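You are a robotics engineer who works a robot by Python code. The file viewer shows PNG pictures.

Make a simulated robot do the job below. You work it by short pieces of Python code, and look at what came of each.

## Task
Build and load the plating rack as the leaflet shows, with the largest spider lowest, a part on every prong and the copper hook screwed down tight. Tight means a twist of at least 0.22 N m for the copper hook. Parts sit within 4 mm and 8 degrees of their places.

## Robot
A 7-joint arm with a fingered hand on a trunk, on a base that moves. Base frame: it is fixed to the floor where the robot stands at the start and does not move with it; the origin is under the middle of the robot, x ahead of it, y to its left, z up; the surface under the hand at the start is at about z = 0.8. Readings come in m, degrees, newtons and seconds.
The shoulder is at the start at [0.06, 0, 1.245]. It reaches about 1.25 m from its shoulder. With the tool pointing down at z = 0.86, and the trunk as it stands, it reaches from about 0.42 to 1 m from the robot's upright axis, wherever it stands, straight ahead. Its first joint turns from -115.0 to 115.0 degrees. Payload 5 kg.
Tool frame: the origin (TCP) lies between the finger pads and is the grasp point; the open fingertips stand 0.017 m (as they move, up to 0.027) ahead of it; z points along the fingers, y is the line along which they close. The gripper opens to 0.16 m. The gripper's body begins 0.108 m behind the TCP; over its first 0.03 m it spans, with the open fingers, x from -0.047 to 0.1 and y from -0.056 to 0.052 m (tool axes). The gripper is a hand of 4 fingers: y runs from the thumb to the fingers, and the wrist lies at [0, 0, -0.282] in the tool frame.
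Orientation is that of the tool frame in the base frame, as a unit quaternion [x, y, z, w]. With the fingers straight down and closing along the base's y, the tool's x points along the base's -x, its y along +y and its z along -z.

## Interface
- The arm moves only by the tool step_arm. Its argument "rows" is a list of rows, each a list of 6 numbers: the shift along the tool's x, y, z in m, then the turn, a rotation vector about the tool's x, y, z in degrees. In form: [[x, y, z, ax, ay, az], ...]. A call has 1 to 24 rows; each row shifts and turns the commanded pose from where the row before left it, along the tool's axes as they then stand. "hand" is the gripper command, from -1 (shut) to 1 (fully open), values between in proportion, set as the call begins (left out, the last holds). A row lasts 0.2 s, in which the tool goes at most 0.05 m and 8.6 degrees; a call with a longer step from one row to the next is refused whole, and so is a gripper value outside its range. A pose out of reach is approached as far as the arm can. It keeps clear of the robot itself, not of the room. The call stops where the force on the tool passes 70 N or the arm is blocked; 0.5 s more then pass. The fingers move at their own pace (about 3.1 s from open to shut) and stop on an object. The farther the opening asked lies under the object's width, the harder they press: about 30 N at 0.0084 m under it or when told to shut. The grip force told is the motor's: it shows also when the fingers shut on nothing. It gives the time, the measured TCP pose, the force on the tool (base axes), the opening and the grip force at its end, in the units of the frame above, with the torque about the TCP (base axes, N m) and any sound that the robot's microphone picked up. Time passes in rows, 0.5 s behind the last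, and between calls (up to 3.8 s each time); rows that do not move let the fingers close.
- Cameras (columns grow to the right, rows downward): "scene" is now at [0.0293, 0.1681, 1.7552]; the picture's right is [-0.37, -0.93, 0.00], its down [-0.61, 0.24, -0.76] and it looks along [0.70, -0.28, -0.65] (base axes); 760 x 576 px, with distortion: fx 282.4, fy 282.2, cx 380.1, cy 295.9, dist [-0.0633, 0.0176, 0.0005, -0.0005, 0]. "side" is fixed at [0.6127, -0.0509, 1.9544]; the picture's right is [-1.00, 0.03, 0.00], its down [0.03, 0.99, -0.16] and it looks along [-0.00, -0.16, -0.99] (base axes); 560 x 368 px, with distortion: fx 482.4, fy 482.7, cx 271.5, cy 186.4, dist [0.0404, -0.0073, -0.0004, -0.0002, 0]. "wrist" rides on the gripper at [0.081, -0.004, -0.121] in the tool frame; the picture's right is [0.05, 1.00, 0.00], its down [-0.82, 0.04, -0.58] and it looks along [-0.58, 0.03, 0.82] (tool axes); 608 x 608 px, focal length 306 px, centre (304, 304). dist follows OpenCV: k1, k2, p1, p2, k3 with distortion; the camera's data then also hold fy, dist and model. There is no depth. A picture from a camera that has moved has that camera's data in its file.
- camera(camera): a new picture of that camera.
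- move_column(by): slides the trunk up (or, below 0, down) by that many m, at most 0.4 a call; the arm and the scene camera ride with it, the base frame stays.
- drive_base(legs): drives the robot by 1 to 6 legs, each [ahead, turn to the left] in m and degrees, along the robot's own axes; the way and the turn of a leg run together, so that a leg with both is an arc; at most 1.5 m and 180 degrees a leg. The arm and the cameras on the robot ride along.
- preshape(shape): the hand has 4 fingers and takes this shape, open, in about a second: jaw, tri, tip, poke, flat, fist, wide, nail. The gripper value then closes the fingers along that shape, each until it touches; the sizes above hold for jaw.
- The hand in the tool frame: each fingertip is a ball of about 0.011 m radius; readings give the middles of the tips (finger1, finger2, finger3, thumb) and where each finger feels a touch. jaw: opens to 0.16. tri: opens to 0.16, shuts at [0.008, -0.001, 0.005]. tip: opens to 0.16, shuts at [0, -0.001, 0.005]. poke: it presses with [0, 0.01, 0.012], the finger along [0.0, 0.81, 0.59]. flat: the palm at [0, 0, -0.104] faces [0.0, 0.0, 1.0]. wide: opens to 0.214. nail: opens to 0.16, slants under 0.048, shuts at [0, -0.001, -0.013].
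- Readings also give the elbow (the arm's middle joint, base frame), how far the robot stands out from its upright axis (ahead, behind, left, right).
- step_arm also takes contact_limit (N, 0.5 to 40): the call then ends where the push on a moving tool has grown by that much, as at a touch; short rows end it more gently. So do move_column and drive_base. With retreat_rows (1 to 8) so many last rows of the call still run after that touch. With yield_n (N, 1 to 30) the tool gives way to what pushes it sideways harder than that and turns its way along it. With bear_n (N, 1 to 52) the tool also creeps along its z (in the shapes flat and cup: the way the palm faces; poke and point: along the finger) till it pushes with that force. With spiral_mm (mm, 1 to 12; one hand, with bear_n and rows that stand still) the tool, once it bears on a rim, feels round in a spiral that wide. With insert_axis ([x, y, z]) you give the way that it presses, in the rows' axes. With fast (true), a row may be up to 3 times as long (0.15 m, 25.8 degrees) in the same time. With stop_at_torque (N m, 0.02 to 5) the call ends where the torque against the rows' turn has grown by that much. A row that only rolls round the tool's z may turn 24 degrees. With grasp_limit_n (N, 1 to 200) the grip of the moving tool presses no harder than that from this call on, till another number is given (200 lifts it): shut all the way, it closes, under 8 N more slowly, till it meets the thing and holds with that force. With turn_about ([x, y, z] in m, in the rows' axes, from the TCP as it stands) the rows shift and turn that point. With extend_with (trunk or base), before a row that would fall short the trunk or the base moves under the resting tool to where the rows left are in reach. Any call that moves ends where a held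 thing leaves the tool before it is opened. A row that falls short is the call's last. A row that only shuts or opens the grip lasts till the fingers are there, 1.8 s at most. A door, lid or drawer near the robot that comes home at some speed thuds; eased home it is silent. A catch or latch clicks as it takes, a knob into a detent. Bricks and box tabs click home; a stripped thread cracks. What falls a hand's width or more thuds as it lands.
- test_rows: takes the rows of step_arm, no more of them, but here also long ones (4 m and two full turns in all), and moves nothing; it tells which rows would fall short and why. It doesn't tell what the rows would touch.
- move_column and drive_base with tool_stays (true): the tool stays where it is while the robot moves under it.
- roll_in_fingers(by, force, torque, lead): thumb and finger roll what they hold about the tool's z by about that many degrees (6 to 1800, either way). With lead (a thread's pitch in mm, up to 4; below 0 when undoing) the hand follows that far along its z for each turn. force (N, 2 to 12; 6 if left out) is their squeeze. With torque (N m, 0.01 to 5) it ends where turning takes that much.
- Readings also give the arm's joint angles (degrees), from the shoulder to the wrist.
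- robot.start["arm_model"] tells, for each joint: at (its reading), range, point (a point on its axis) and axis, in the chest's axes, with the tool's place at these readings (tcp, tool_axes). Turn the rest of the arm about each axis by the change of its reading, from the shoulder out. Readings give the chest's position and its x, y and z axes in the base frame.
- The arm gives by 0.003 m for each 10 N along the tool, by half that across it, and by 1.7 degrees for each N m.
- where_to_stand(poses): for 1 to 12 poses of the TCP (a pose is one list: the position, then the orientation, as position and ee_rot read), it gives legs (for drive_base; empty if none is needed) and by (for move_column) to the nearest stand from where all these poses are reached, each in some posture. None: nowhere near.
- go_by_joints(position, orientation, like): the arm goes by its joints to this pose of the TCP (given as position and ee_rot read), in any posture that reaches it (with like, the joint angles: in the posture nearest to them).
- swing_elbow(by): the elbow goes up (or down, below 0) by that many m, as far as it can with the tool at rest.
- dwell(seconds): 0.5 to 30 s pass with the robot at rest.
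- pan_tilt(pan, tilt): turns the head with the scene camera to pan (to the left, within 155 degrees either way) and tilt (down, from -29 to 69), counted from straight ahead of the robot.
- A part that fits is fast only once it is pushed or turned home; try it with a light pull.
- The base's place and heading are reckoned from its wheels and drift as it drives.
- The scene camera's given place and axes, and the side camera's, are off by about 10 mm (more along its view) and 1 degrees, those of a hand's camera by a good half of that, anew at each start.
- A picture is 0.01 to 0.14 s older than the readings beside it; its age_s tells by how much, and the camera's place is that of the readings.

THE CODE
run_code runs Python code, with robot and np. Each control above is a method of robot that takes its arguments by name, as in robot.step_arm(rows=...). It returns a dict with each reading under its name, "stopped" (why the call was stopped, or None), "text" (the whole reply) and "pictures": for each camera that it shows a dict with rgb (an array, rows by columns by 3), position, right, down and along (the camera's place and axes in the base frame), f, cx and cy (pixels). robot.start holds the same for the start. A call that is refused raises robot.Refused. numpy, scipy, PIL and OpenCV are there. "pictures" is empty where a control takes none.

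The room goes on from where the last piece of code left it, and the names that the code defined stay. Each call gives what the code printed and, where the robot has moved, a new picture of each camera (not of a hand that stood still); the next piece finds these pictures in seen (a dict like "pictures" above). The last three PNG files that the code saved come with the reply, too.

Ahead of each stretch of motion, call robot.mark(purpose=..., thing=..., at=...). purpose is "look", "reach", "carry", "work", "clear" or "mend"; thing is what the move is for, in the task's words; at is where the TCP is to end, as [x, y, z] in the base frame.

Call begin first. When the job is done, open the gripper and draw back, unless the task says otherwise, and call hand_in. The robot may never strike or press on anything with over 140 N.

Request:
begin()

```text
The code runs in /workdir/runs/start0.
time: 0.0
position: [0.5373, -0.346, 1.1861]
ee_rot: [0.0, 1.0, 0.001, 0.001]
contact_force: [-0.4, -1.0, 0.5]
wrist_torque: [-0.01, 0.01, 0.05]
grip_width: 0.1599
gripper_force: 0.1
shape: jaw
fingertips: [[0.0306, 0.0889, 0.0069], [-0.0001, 0.09, 0.0069], [-0.0296, 0.09, 0.0073], [0.0004, -0.0918, 0.0037]]
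joint angles: [50.0, 18.3, 16.8, 108.8, -6.3, 53.8, -120.2]
elbow: [0.1914, -0.143, 1.7085]
trunk travel left (down, up): [-0.6, 0.39]
robot x, y, heading: [0.0023, 0.0032, -0.1]
stands out: [0.604, 0.31, 0.35, 0.454]
chest position: [0.0, 0.0008, 1.2451]
chest axes: [[1.0, 0.0, -0.0001], [0.0, 1.0, 0.0001], [0.0001, -0.0001, 1.0]]
head pan, tilt: [-21.5, 40.8]
at 0 s; pictures: scene, wrist, side
```

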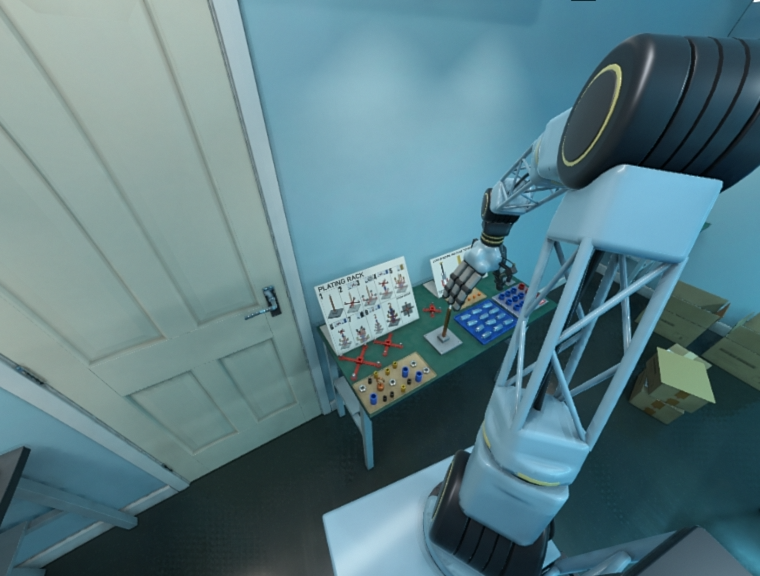

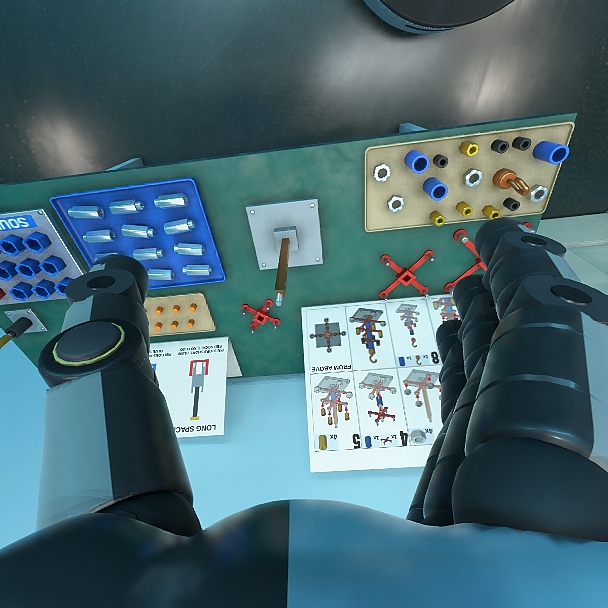

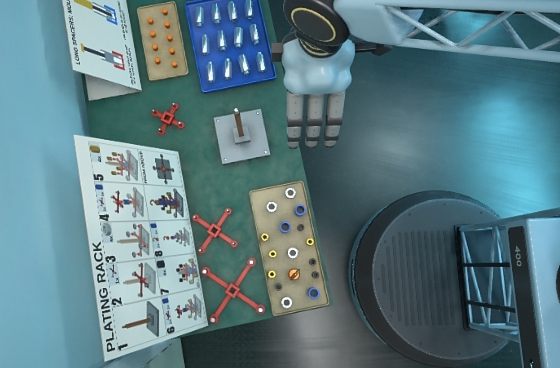

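```python
from PIL import Image
import cv2
print(robot.start.keys())
P=robot.start['pictures']
for k,v in P.items():
    print(k,{a:(b if a!='rgb' else b.shape) for a,b in v.items()})
def crop(img,x0,y0,x1,y1,s,name,rot=0):
    im=Image.fromarray(img[y0:y1,x0:x1]).resize((int((x1-x0)*s),int((y1-y0)*s)),Image.LANCZOS)
    if rot: im=im.rotate(rot,expand=True)
    im.save(name)
crop(P['scene']['rgb'],300,240,440,370,8,'a.png')
crop(P['side']['rgb'],60,120,220,368,6,'b.png',rot=-90)
crop(P['wrist']['rgb'],290,280,470,490,6,'c.png',rot=180)
print(robot.start['arm_model'])
```

```text
dict_keys(['stopped', 'text', 'time', 'position', 'ee_rot', 'contact_force', 'wrist_torque', 'grip_width', 'gripper_force', 'shape', 'fingertips', 'joint angles', 'elbow', 'trunk travel left (down, up)', 'robot x, y, heading', 'stands out', 'chest position', 'chest axes', 'head pan, tilt', 'pictures', 'arm_model'])
scene {'position': array([0.0293, 0.1681, 1.7552]), 'right': array([-0.3658, -0.9307,  0.    ]), 'down': array([-0.6087,  0.2392, -0.7565]), 'along': array([ 0.7041, -0.2767, -0.654 ]), 'f': 282.4, 'cx': 380.1, 'cy': 295.9, 'fy': 282.2, 'dist': array([-0.0633,  0.0176,  0.0005, -0.0005,  0.    ]), 'model': 'radial', 'age_s': 0.096, 'rgb': (576, 760, 3)}
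wrist {'position': array([ 0.4556, -0.35  ,  1.3089]), 'right': array([-0.0533,  0.9986,  0.0014]), 'down': array([0.8141, 0.0427, 0.5792]), 'along': array([ 0.5783,  0.0321, -0.8151]), 'f': 305.6, 'cx': 304.0, 'cy': 304.0, 'age_s': 0.08, 'rgb': (608, 608, 3)}
side {'position': array([ 0.6127, -0.0509,  1.9544]), 'right': array([-0.9997,  0.0259,  0.    ]), 'down': array([ 0.0255,  0.9866, -0.1609]), 'along': array([-0.0042, -0.1608, -0.987 ]), 'f': 482.4, 'cx': 271.5, 'cy': 186.4, 'fy': 482.7, 'dist': array([ 0.0404, -0.0073, -0.0004, -0.0002,  0.    ]), 'model': 'radial', 'age_s': 0.085, 'rgb': (368, 560, 3)}
{'at': [49.97, 18.26, 16.79, 108.8, -6.35, 53.82, -120.22], 'range': [[-112.0, 112.0], [-18.0, 155.0], [-147.0, 147.0], [2.0, 147.0], [-164.0, 164.0], [-115.0, 115.0], [-172.0, 172.0]], 'point': [[0.0599, 0.0001, -0.0999], [0.0599, 0.0001, 0.0001], [0.0901, -0.0358, 0.1423], [0.1954, -0.1417, 0.4612], [0.3177, -0.2185, 0.4089], [0.5365, -0.3456, 0.224], [0.5365, -0.3455, 0.154]], 'axis': [[0.0001, -0.0001, -1.0], [0.7657, 0.6433, 0.0], [0.2015, -0.2399, 0.9497], [0.5565, 0.8259, 0.0905], [0.698, -0.4058, -0.59], [0.5033, 0.8641, 0.0012], [0.001, 0.0008, -1.0]], 'slides': [False, False, False, False, False, False, False], 'tcp': [0.5368, -0.3454, -0.0577], 'tool_axes': [[-1.0, 0.0001, -0.001], [0.0001, 1.0, 0.0008], [0.001, 0.0008, -1.0]]}
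at 0 s; pictures: a.png, b.png, c.png
```

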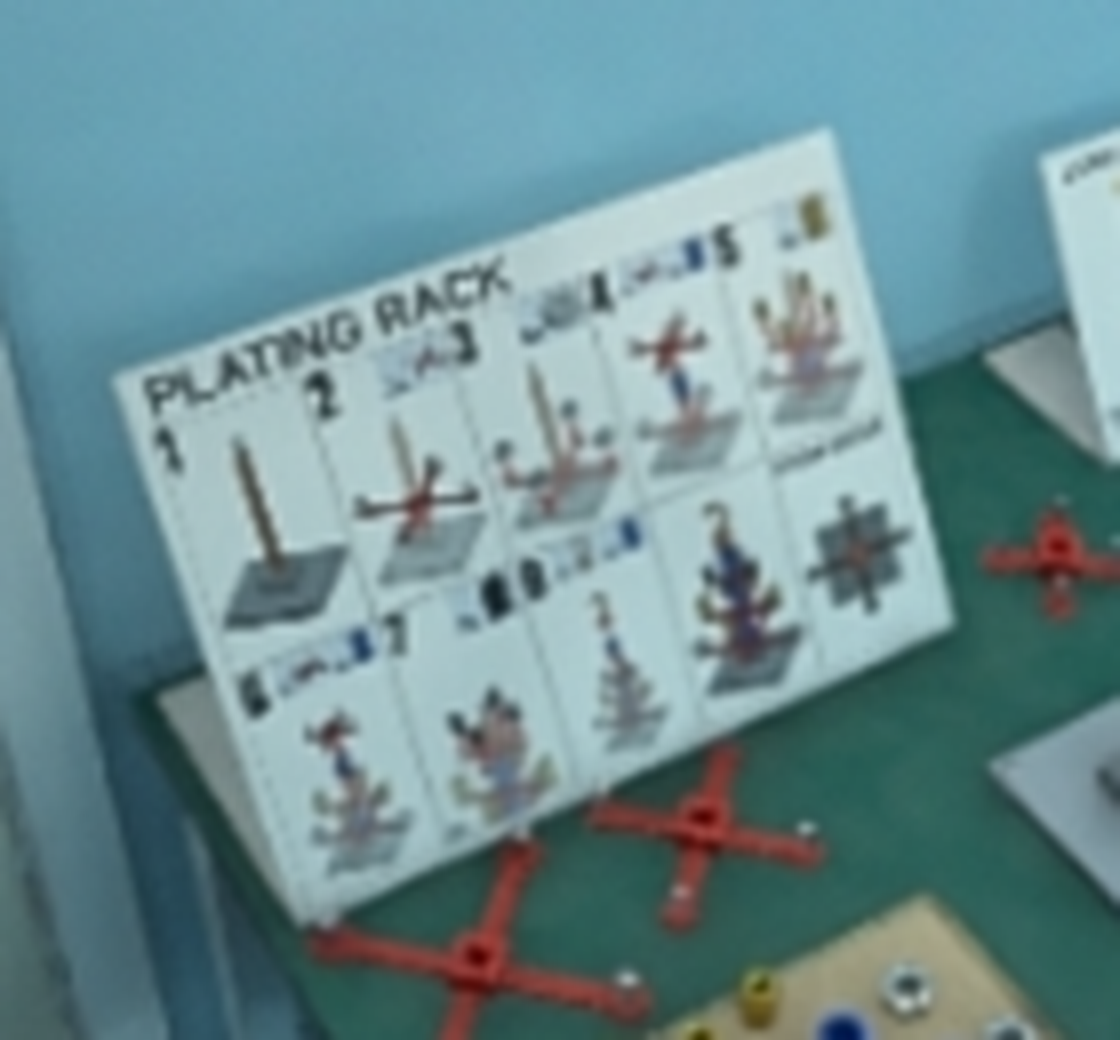

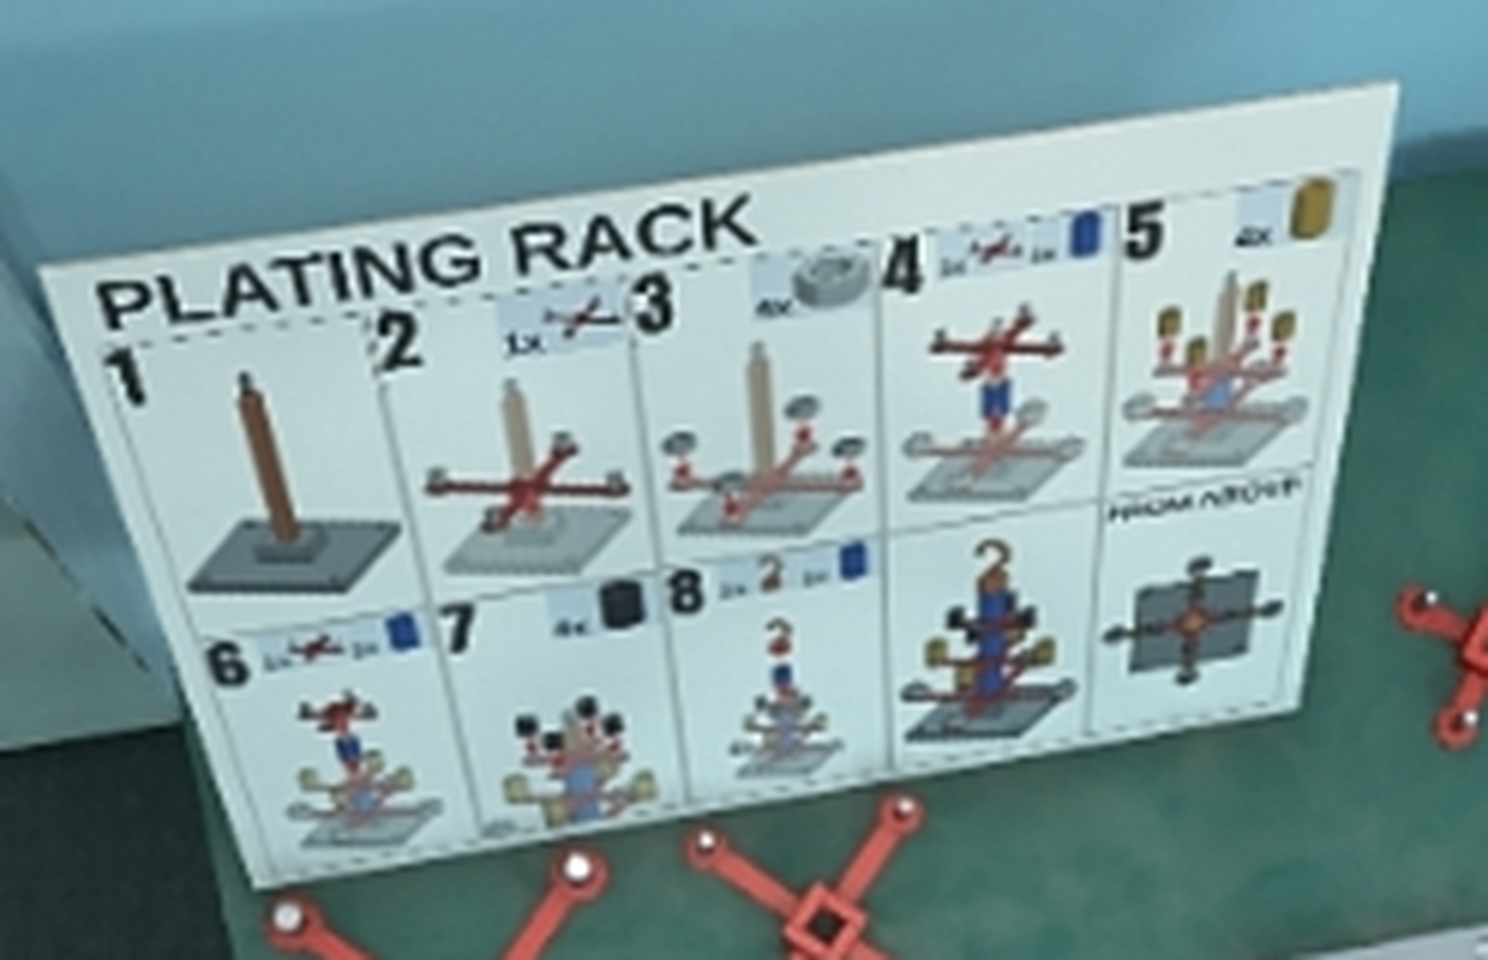

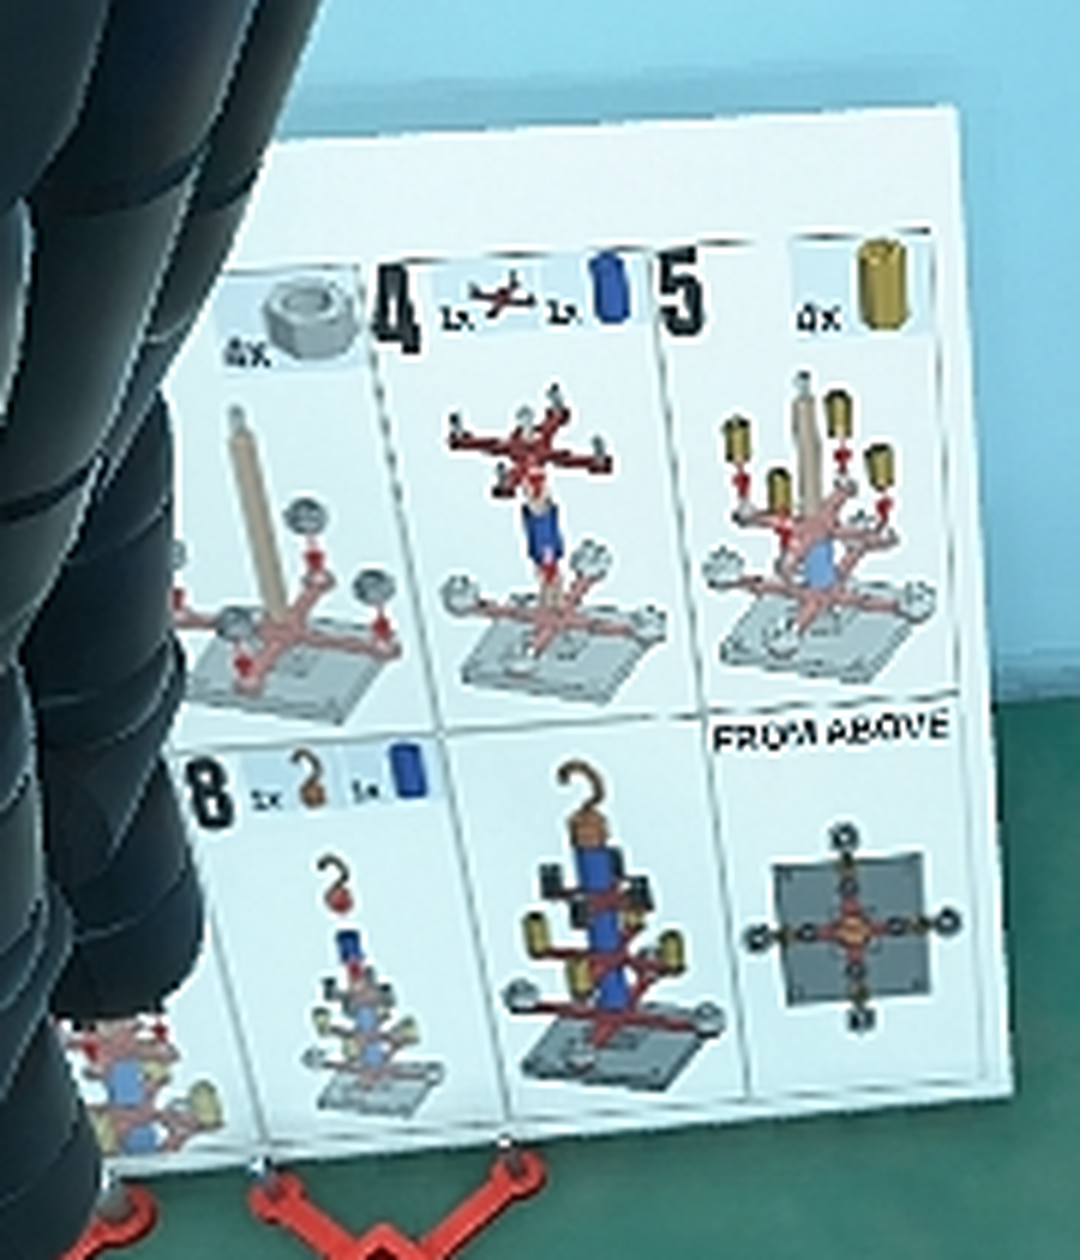

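```python
crop(P['side']['rgb'],180,170,340,340,7,'a.png')
crop(P['wrist']['rgb'],350,100,590,300,6,'b.png')
crop(P['wrist']['rgb'],200,180,360,360,7,'c.png')
```

```text
at 0 s; pictures: a.png, b.png, c.png
```

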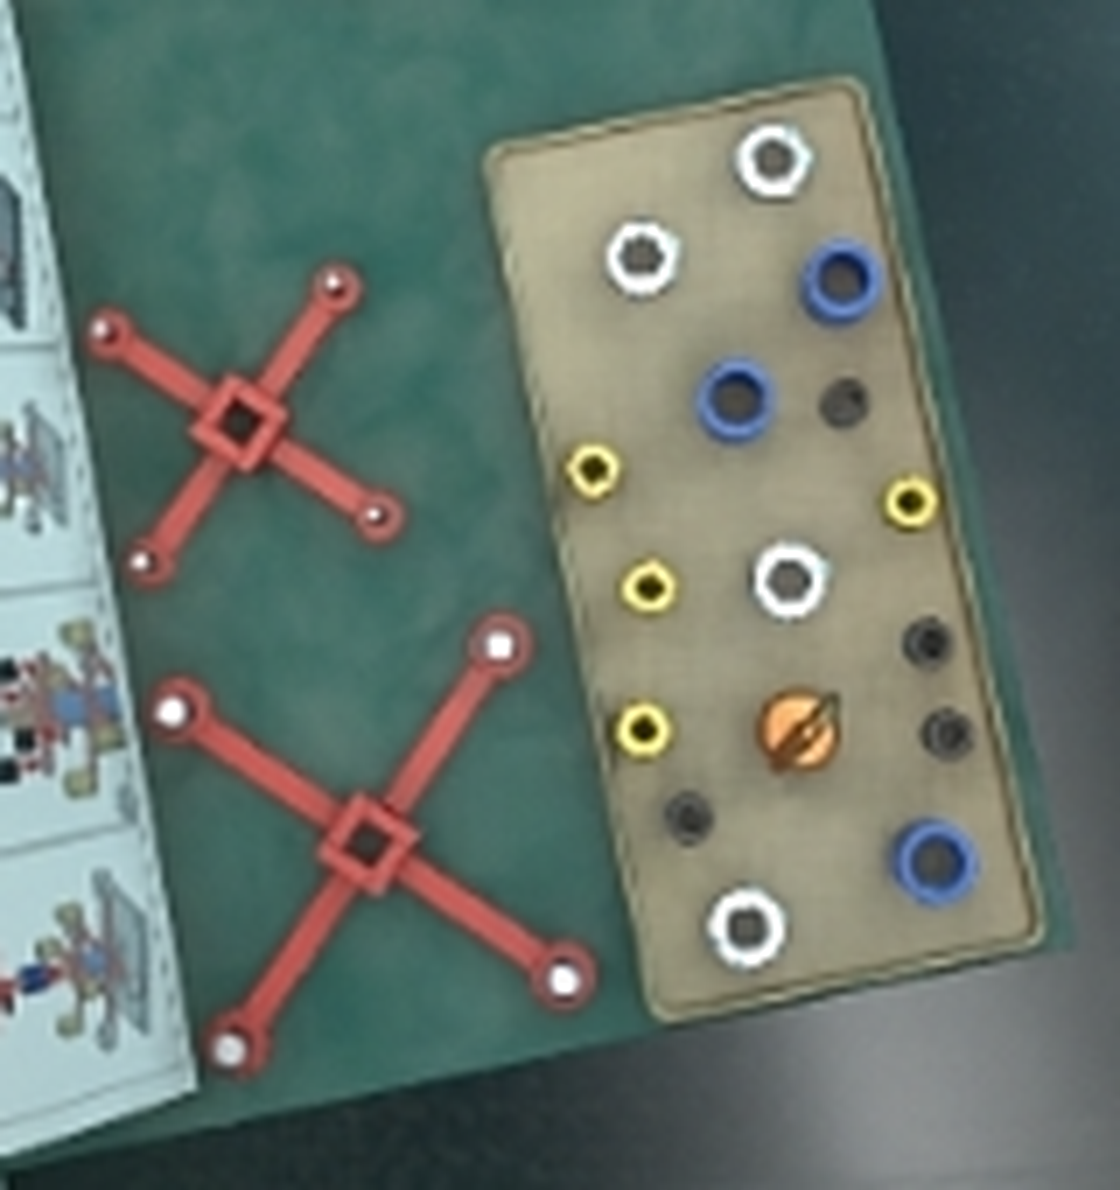

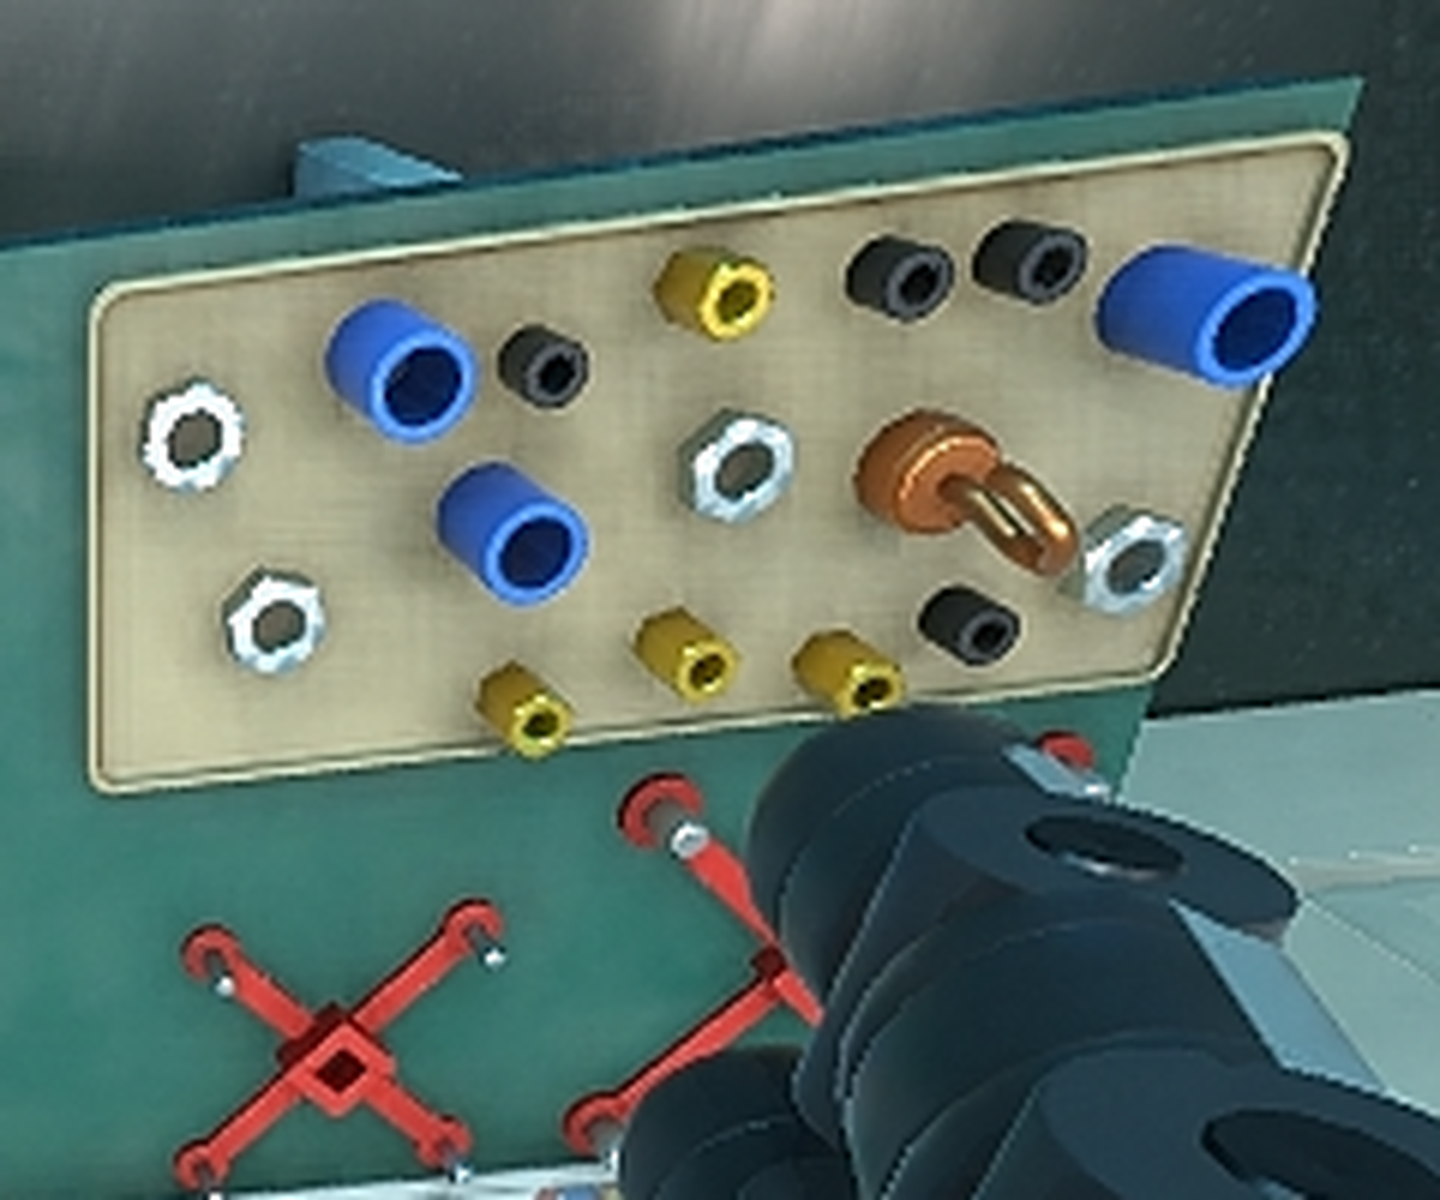

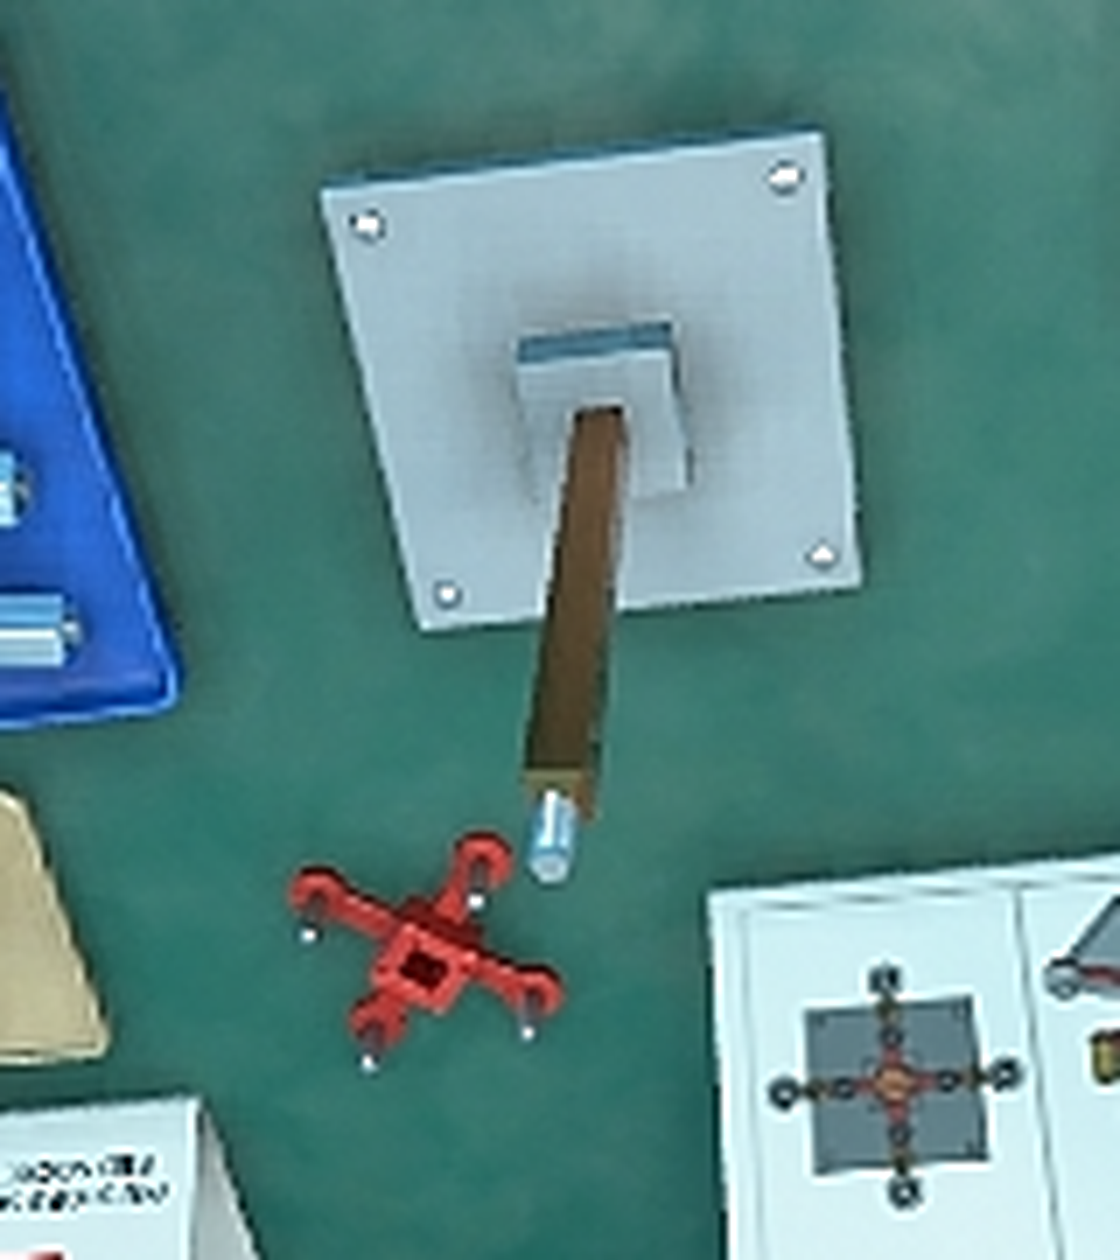

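```python
crop(P['wrist']['rgb'],0,160,260,450,4,'a.png',rot=180)
crop(P['side']['rgb'],60,0,300,190,6,'b.png')
crop(P['scene']['rgb'],330,240,570,420,6,'c.png')
from scipy.spatial.transform import Rotation as Rot
def camR(c): 
    R=np.array([c['right'],c['down'],c['along']]).T
    u,s,vt=np.linalg.svd(R); return u@vt
def Kof(c): return np.array([[c['f'],0,c['cx']],[0,c.get('fy',c['f']),c['cy']],[0,0,1.]])
def ray(c,uv):
    d=c.get('dist',None)
    p=cv2.undistortPoints(np.array(uv,float).reshape(-1,1,2),Kof(c),None if d is None else np.array(d,float)).reshape(2)
    v=camR(c)@np.array([p[0],p[1],1.]); return v/np.linalg.norm(v)
def proj(c,X):
    X=np.array(X,float).reshape(-1,3)
    Xc=(X-c['position'])@camR(c)
    d=c.get('dist',None)
    uv,_=cv2.projectPoints(Xc,np.zeros(3),np.zeros(3),Kof(c),np.zeros(5) if d is None else np.array(d,float))
    return uv.reshape(-1,2).squeeze()
def onz(c,uv,z):
    v=ray(c,uv); return c['position']+v*(z-c['position'][2])/v[2]
def tri(obs):
    A=np.zeros((3,3));b=np.zeros(3)
    for c,uv in obs:
        v=ray(c,uv);M=np.eye(3)-np.outer(v,v);A+=M;b+=M@c['position']
    X=np.linalg.solve(A,b)
    return X,[np.round(proj(c,X)-np.array(uv),1) for c,uv in obs]
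np.set_printoptions(precision=4,suppress=True,linewidth=150)
W,S,C=P['wrist'],P['side'],P['scene']
w2=lambda x,y:(350+x/6-.5,100+y/6-.5)
s2=lambda x,y:(180+x/7-.5,170+y/7-.5)
pairs={'nut1':((192,437),(772,160)),'nut2':((277,625),(642,257)),'nut3':((742,468),(790,580)),'nut4':((1135,563),(746,927)),
'sp1':((422,385),(842,281)),'sp2':((536,549),(736,399)),'sp3':((1254,330),(936,863)),'br1':((735,297),(911,500)),'br2':((541,722),(593,469)),'br3':((707,672),(649,586)),'br4':((870,690),(643,729)),
'bk1':((556,372),(845,402)),'bk2':((914,282),(929,643)),'bk3':((1047,265),(948,733)),'bk4':((988,632),(689,817)),'mid':((340,1070),(239,421))}
for k,(a,b) in pairs.items(): print(k,tri([(W,w2(*a)),(S,s2(*b))]))
```

```text
nut1 (array([ 0.5614, -0.2225,  0.795 ]), [array([-1.2,  1.6]), array([1. , 0.6])])
nut2 (array([ 0.6078, -0.1897,  0.7975]), [array([-1. ,  1.2]), array([0.8, 0.5])])
nut3 (array([ 0.56  , -0.0783,  0.8018]), [array([-1.3,  1.6]), array([1.1, 0.4])])
nut4 (array([0.5781, 0.0351, 0.804 ]), [array([-1.6,  1.8]), array([1.3, 0.5])])
sp1 (array([ 0.5404, -0.1765,  0.826 ]), [array([-1.3,  1.8]), array([1.1, 0.5])])
sp2 (array([ 0.577 , -0.1376,  0.8274]), [array([-1.4,  1.7]), array([1.2, 0.6])])
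sp3 (array([0.517 , 0.014 , 0.8337]), [array([-1.7,  2. ]), array([1.2, 0.3])])
br1 (array([ 0.5189, -0.1034,  0.8179]), [array([-1.6,  2.2]), array([1.3, 0.4])])
br2 (array([ 0.6257, -0.1162,  0.8148]), [array([-1.3,  1.4]), array([1. , 0.6])])
br3 (array([ 0.6081, -0.0771,  0.8183]), [array([-1.2,  1.3]), array([0.9, 0.5])])
br4 (array([ 0.6112, -0.0304,  0.8173]), [array([-1.3,  1.4]), array([1. , 0.5])])
bk1 (array([ 0.5392, -0.1372,  0.808 ]), [array([-1.5,  2.1]), array([1.3, 0.5])])
bk2 (array([ 0.5142, -0.0563,  0.8092]), [array([-1.5,  2.1]), array([1.2, 0.4])])
bk3 (array([ 0.5089, -0.0266,  0.8109]), [array([-1.7,  2.3]), array([1.4, 0.4])])
bk4 (array([ 0.5962, -0.0012,  0.8112]), [array([-1.5,  1.7]), array([1.2, 0.5])])
mid (array([ 0.7474, -0.1369,  0.7977]), [array([-0.8,  0.7]), array([0.6, 0.5])])
at 0 s; pictures: a.png, b.png, c.png
```

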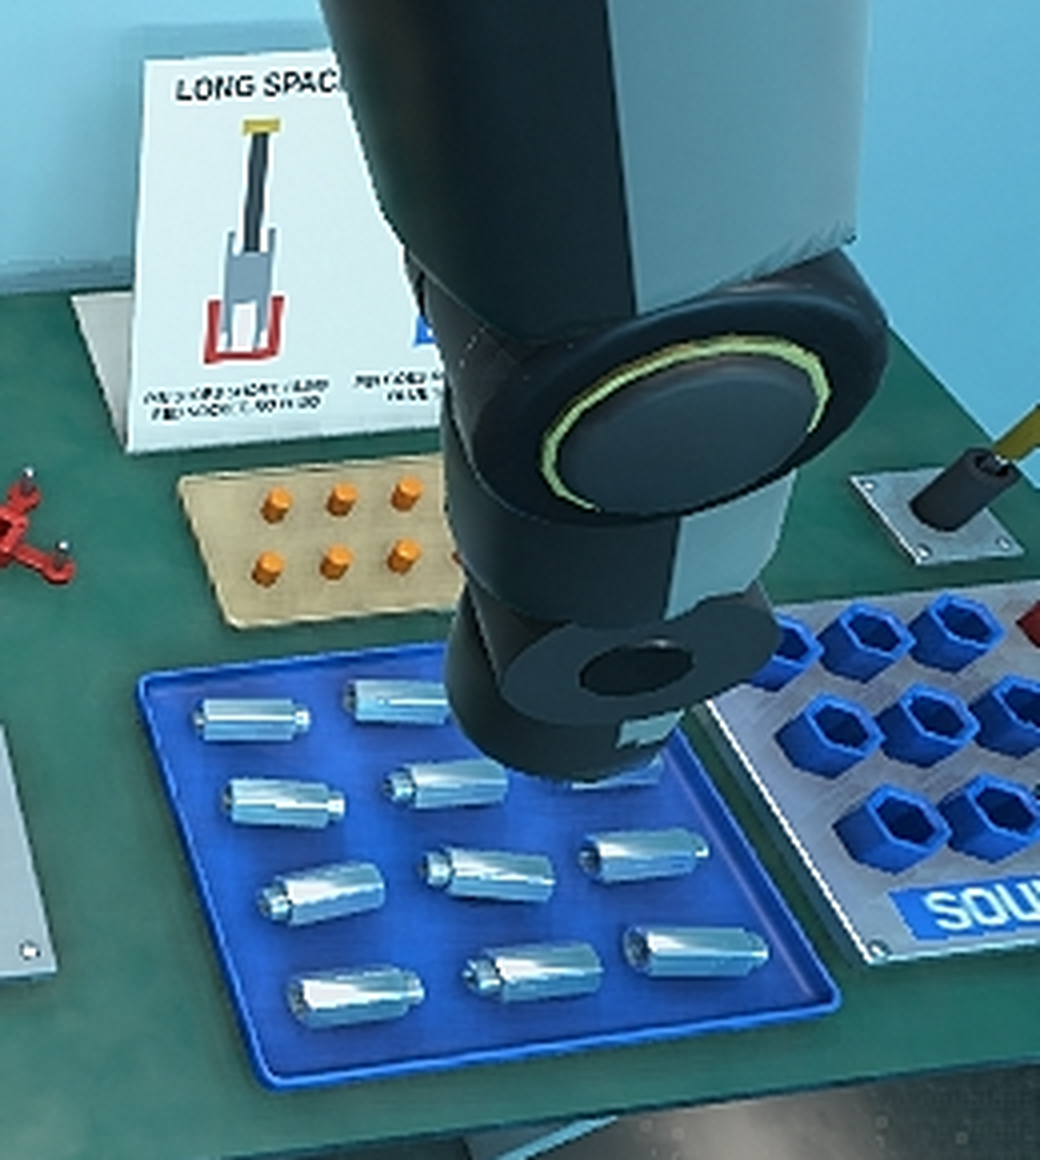

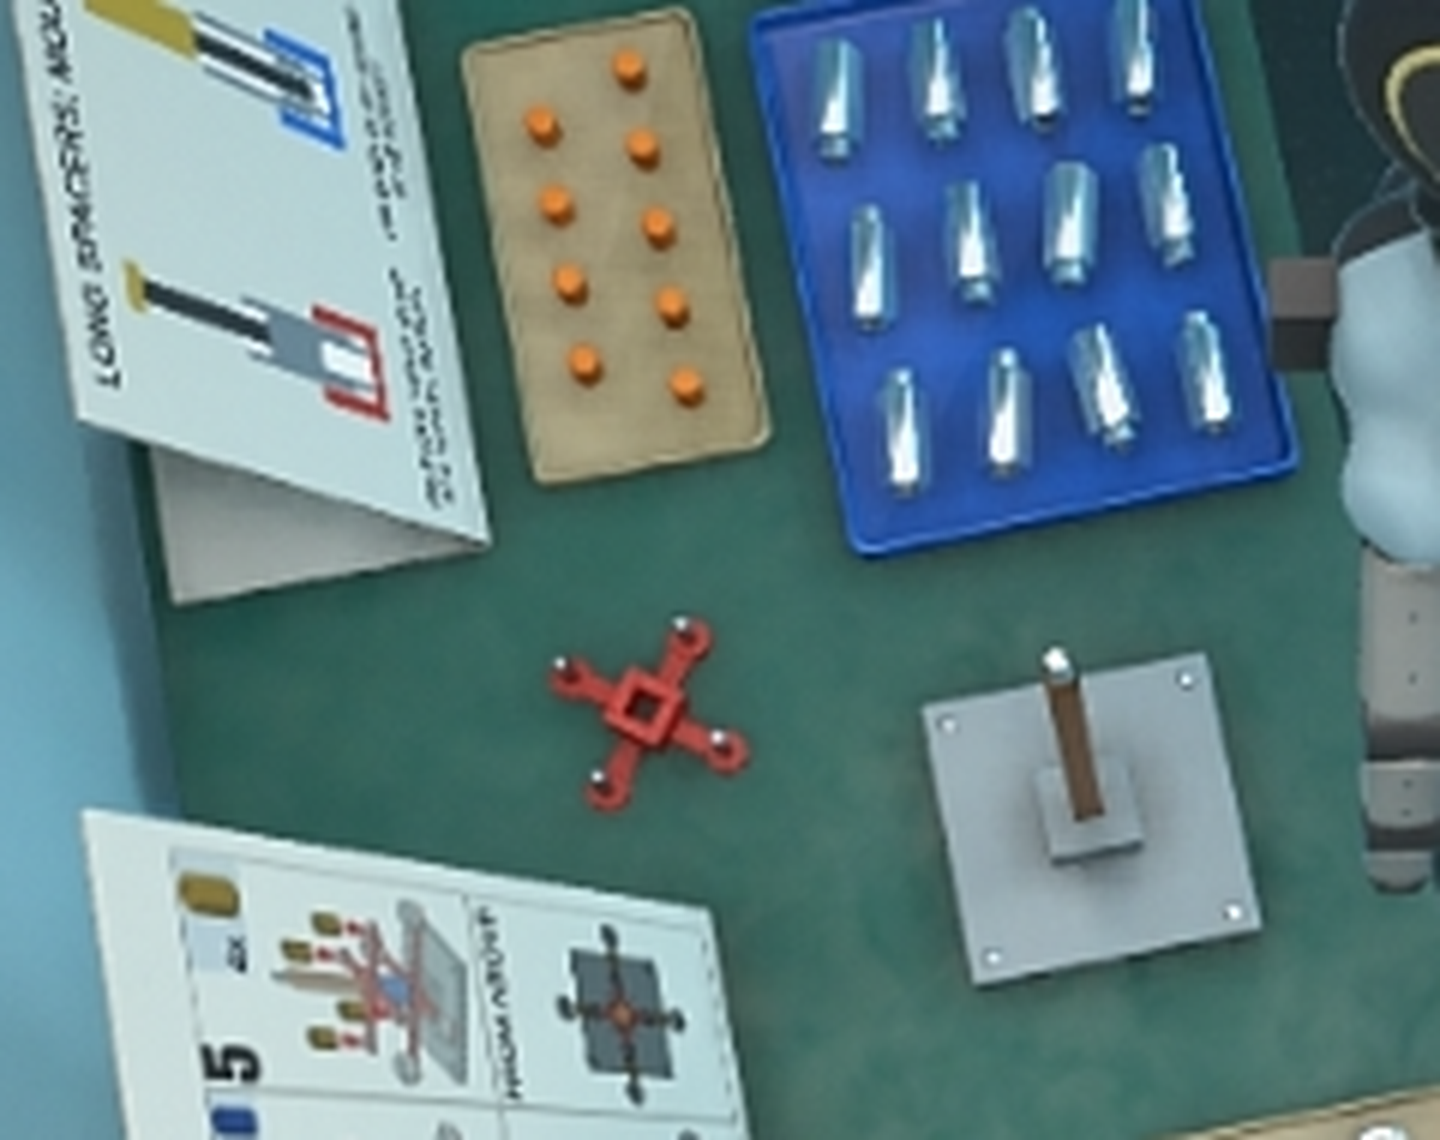

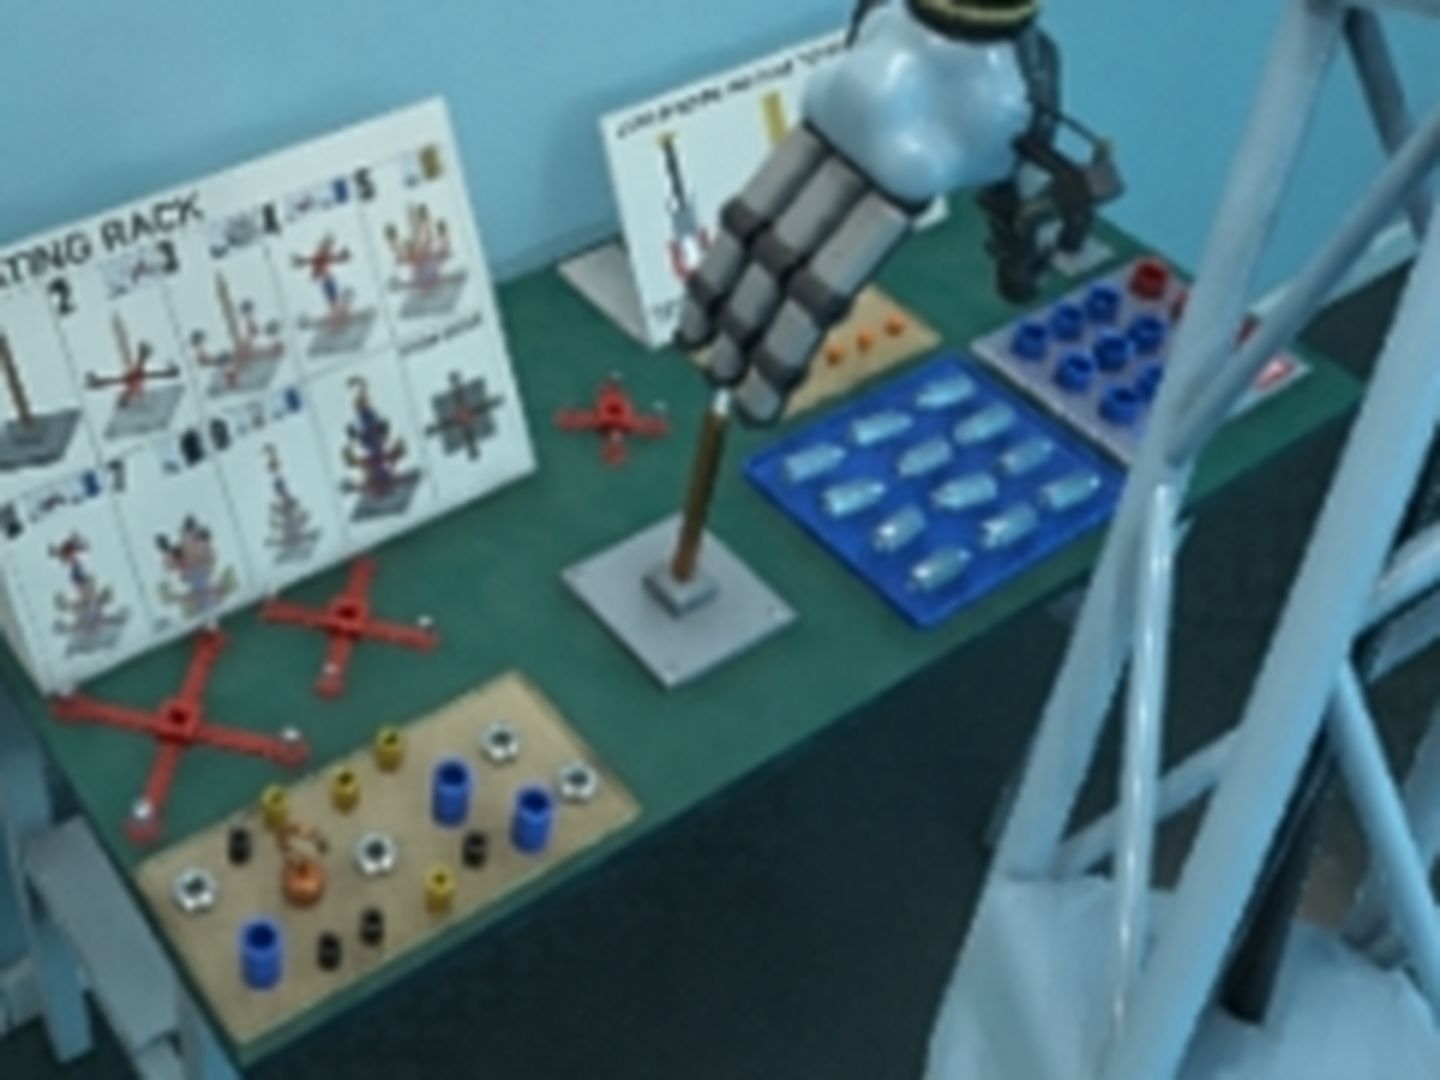

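```python
w3=lambda x,y:(200+x/7-.5,180+y/7-.5)
s3=lambda x,y:(60+x/6-.5,0+y/6-.5)
c3=lambda x,y:(330+x/6-.5,240+y/6-.5)
pts={'studtop':[(W,w3(549,866)),(S,s3(1056,660))],
'plate_fl':[(W,w3(822,132)),(S,s3(1261,928)),(C,c3(668,684))],
'plate_fr':[(W,w3(321,191)),(S,s3(1205,653)),(C,c3(797,614))],
'plate_bl':[(W,w3(862,583)),(S,s3(976,984)),(C,c3(560,574))],
'plate_br':[(W,w3(422,630)),(S,s3(922,708))],
'boss_fl':[(W,w3(671,347)),(S,s3(1141,842))],
'small':[(W,w3(423,970)),(S,s3(643,706)),(C,c3(612,408))],
'small_p1':[(W,w3(476,901)),(S,s3(718,737))],
'small_p2':[(W,w3(528,1031)),(S,s3(598,776))],
'small_p3':[(W,w3(368,1062)),(S,s3(561,664))],
'small_p4':[(W,w3(309,935)),(S,s3(682,625))],
'mid':[(W,w2(340,1070)),(S,s2(239,421)),(C,c3(346,610))],
'mid_p1':[(W,w2(225,985)),(S,s2(333,283))],
'mid_p2':[(W,w2(493,957)),(S,s2(373,514)),(C,c3(330,670))],
'large':[(S,s2(367,843)),(C,c3(178,716))],
'large_p1':[(W,w2(689,838)),(S,s2(499,645)),(C,c3(290,737))],
}
for k,o in pts.items(): print(k,tri(o))
for nm,uv in [('lp2',(563,979)),('lp3',(229,1049)),('lp4',(171,711)),('lp1',(499,645))]: print(nm,onz(S,s2(*uv),0.815))
sb=lambda x,y:(60+y/6-.5,368-x/6-.5)
for nm,uv in [('leaf_bl',(255,888)),('leaf_br',(1298,708))]: print(nm,onz(S,sb(*uv),0.79))
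print(tri([(S,sb(1397,82)),(C,(300+828/8,240+128/8))]),tri([(S,sb(40,266)),(C,(300+112/8,240+375/8))]))
```

```text
studtop (array([ 0.6789, -0.3703,  0.9946]), [array([ 0.2, -0.1]), array([-0. , -0.1])])
plate_fl (array([ 0.6046, -0.3207,  0.8198]), [array([0.1, 4.5]), array([ 2.3, -2.6]), array([-1.1,  1. ])])
plate_fr (array([ 0.6235, -0.4355,  0.8215]), [array([-0.4,  4.4]), array([ 2.7, -2.6]), array([-1.5,  1. ])])
plate_bl (array([ 0.7212, -0.3009,  0.8153]), [array([0.1, 4.2]), array([ 1.7, -2.3]), array([-0.8,  1.3])])
plate_br (array([ 0.7495, -0.4199,  0.7854]), [array([-0.1,  0.1]), array([0. , 0.1])])
boss_fl (array([ 0.6576, -0.3546,  0.8025]), [array([-0.6,  0.5]), array([0.3, 0.5])])
small (array([ 0.8553, -0.4188,  0.8192]), [array([-0.1,  4.8]), array([ 1.4, -2.3]), array([-0.7,  1.9])])
small_p1 (array([ 0.8318, -0.405 ,  0.7995]), [array([-0.2,  0.1]), array([0.1, 0.1])])
small_p2 (array([ 0.881 , -0.3897,  0.7992]), [array([-0.1,  0.1]), array([0. , 0.1])])
small_p3 (array([ 0.8974, -0.4392,  0.7973]), [array([ 0.2, -0.1]), array([-0.1, -0.2])])
small_p4 (array([ 0.8472, -0.4544,  0.7987]), [array([ 0.2, -0.1]), array([-0. , -0.2])])
mid (array([ 0.7432, -0.1419,  0.8189]), [array([0.2, 4.4]), array([ 1.3, -2.3]), array([-0.6,  1.6])])
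mid_p1 (array([ 0.7145, -0.1828,  0.8056]), [array([-0.6,  0.5]), array([0.5, 0.4])])
mid_p2 (array([ 0.6976, -0.1096,  0.8237]), [array([-0.2,  3.5]), array([ 1.6, -2.4]), array([-1. ,  1.1])])
large (array([ 0.703 , -0.0017,  0.8257]), [array([ 0.7, -1.9]), array([-1.1, -0. ])])
large_p1 (array([ 0.6569, -0.065 ,  0.8233]), [array([-0.2,  3.2]), array([ 1.5, -2.2]), array([-0.9,  0.9])])
lp2 [0.6418 0.0481 0.815 ]
lp3 [0.7511 0.0672 0.815 ]
lp4 [ 0.7699 -0.0416  0.815 ]
lp1 [ 0.6607 -0.0602  0.815 ]
leaf_bl [0.7651 0.0821 0.79  ]
leaf_br [ 0.8376 -0.3347  0.79  ]
(array([ 0.9733, -0.3067,  1.0771]), [array([ 1.3, -3.1]), array([-1.4,  0.1])]) (array([0.9052, 0.1002, 1.0755]), [array([ 0.8, -2.1]), array([-0.9, -0.1])])
at 0 s; pictures: none, as the robot has not moved
```

```python
LOG=[]
def show(r):
    print('t',r['time'],'pos',r['position'],'q',r['ee_rot'],'F',r['contact_force'],'T',r['wrist_torque'],'w',r['grip_width'],'gf',r['gripper_force'],'stop',r['stopped'])
    print(' tips',r['fingertips'],'J',r['joint angles'])
robot.mark(purpose='reach',thing='largest spider',at=[0.705,0.0,0.81])
r=robot.preshape(shape='tip'); print(r['text']); last=r
```

```text
time: 0.9
position: [0.5373, -0.346, 1.1861]
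ee_rot: [0.0, 1.0, 0.001, 0.001]
contact_force: [0.9, -0.2, 0.6]
wrist_torque: [-0.02, 0.02, -0.01]
grip_width: 0.1599
gripper_force: 0.1
shape: tip
fingertips: [[0.0297, 0.1239, -0.0146], [-0.0001, 0.09, 0.0069], [-0.0303, 0.1243, -0.0141], [0.0001, -0.0932, 0.0038]]
joint angles: [50.0, 18.3, 16.8, 108.8, -6.3, 53.8, -120.2]
elbow: [0.1914, -0.143, 1.7085]
trunk travel left (down, up): [-0.6, 0.39]
robot x, y, heading: [0.0023, 0.0032, -0.1]
stands out: [0.604, 0.31, 0.35, 0.454]
chest position: [0.0, 0.0008, 1.2451]
chest axes: [[1.0, 0.0, -0.0001], [0.0, 1.0, 0.0001], [0.0001, -0.0001, 1.0]]
head pan, tilt: [-21.5, 40.8]
at 1 s; pictures: scene, wrist, side
```

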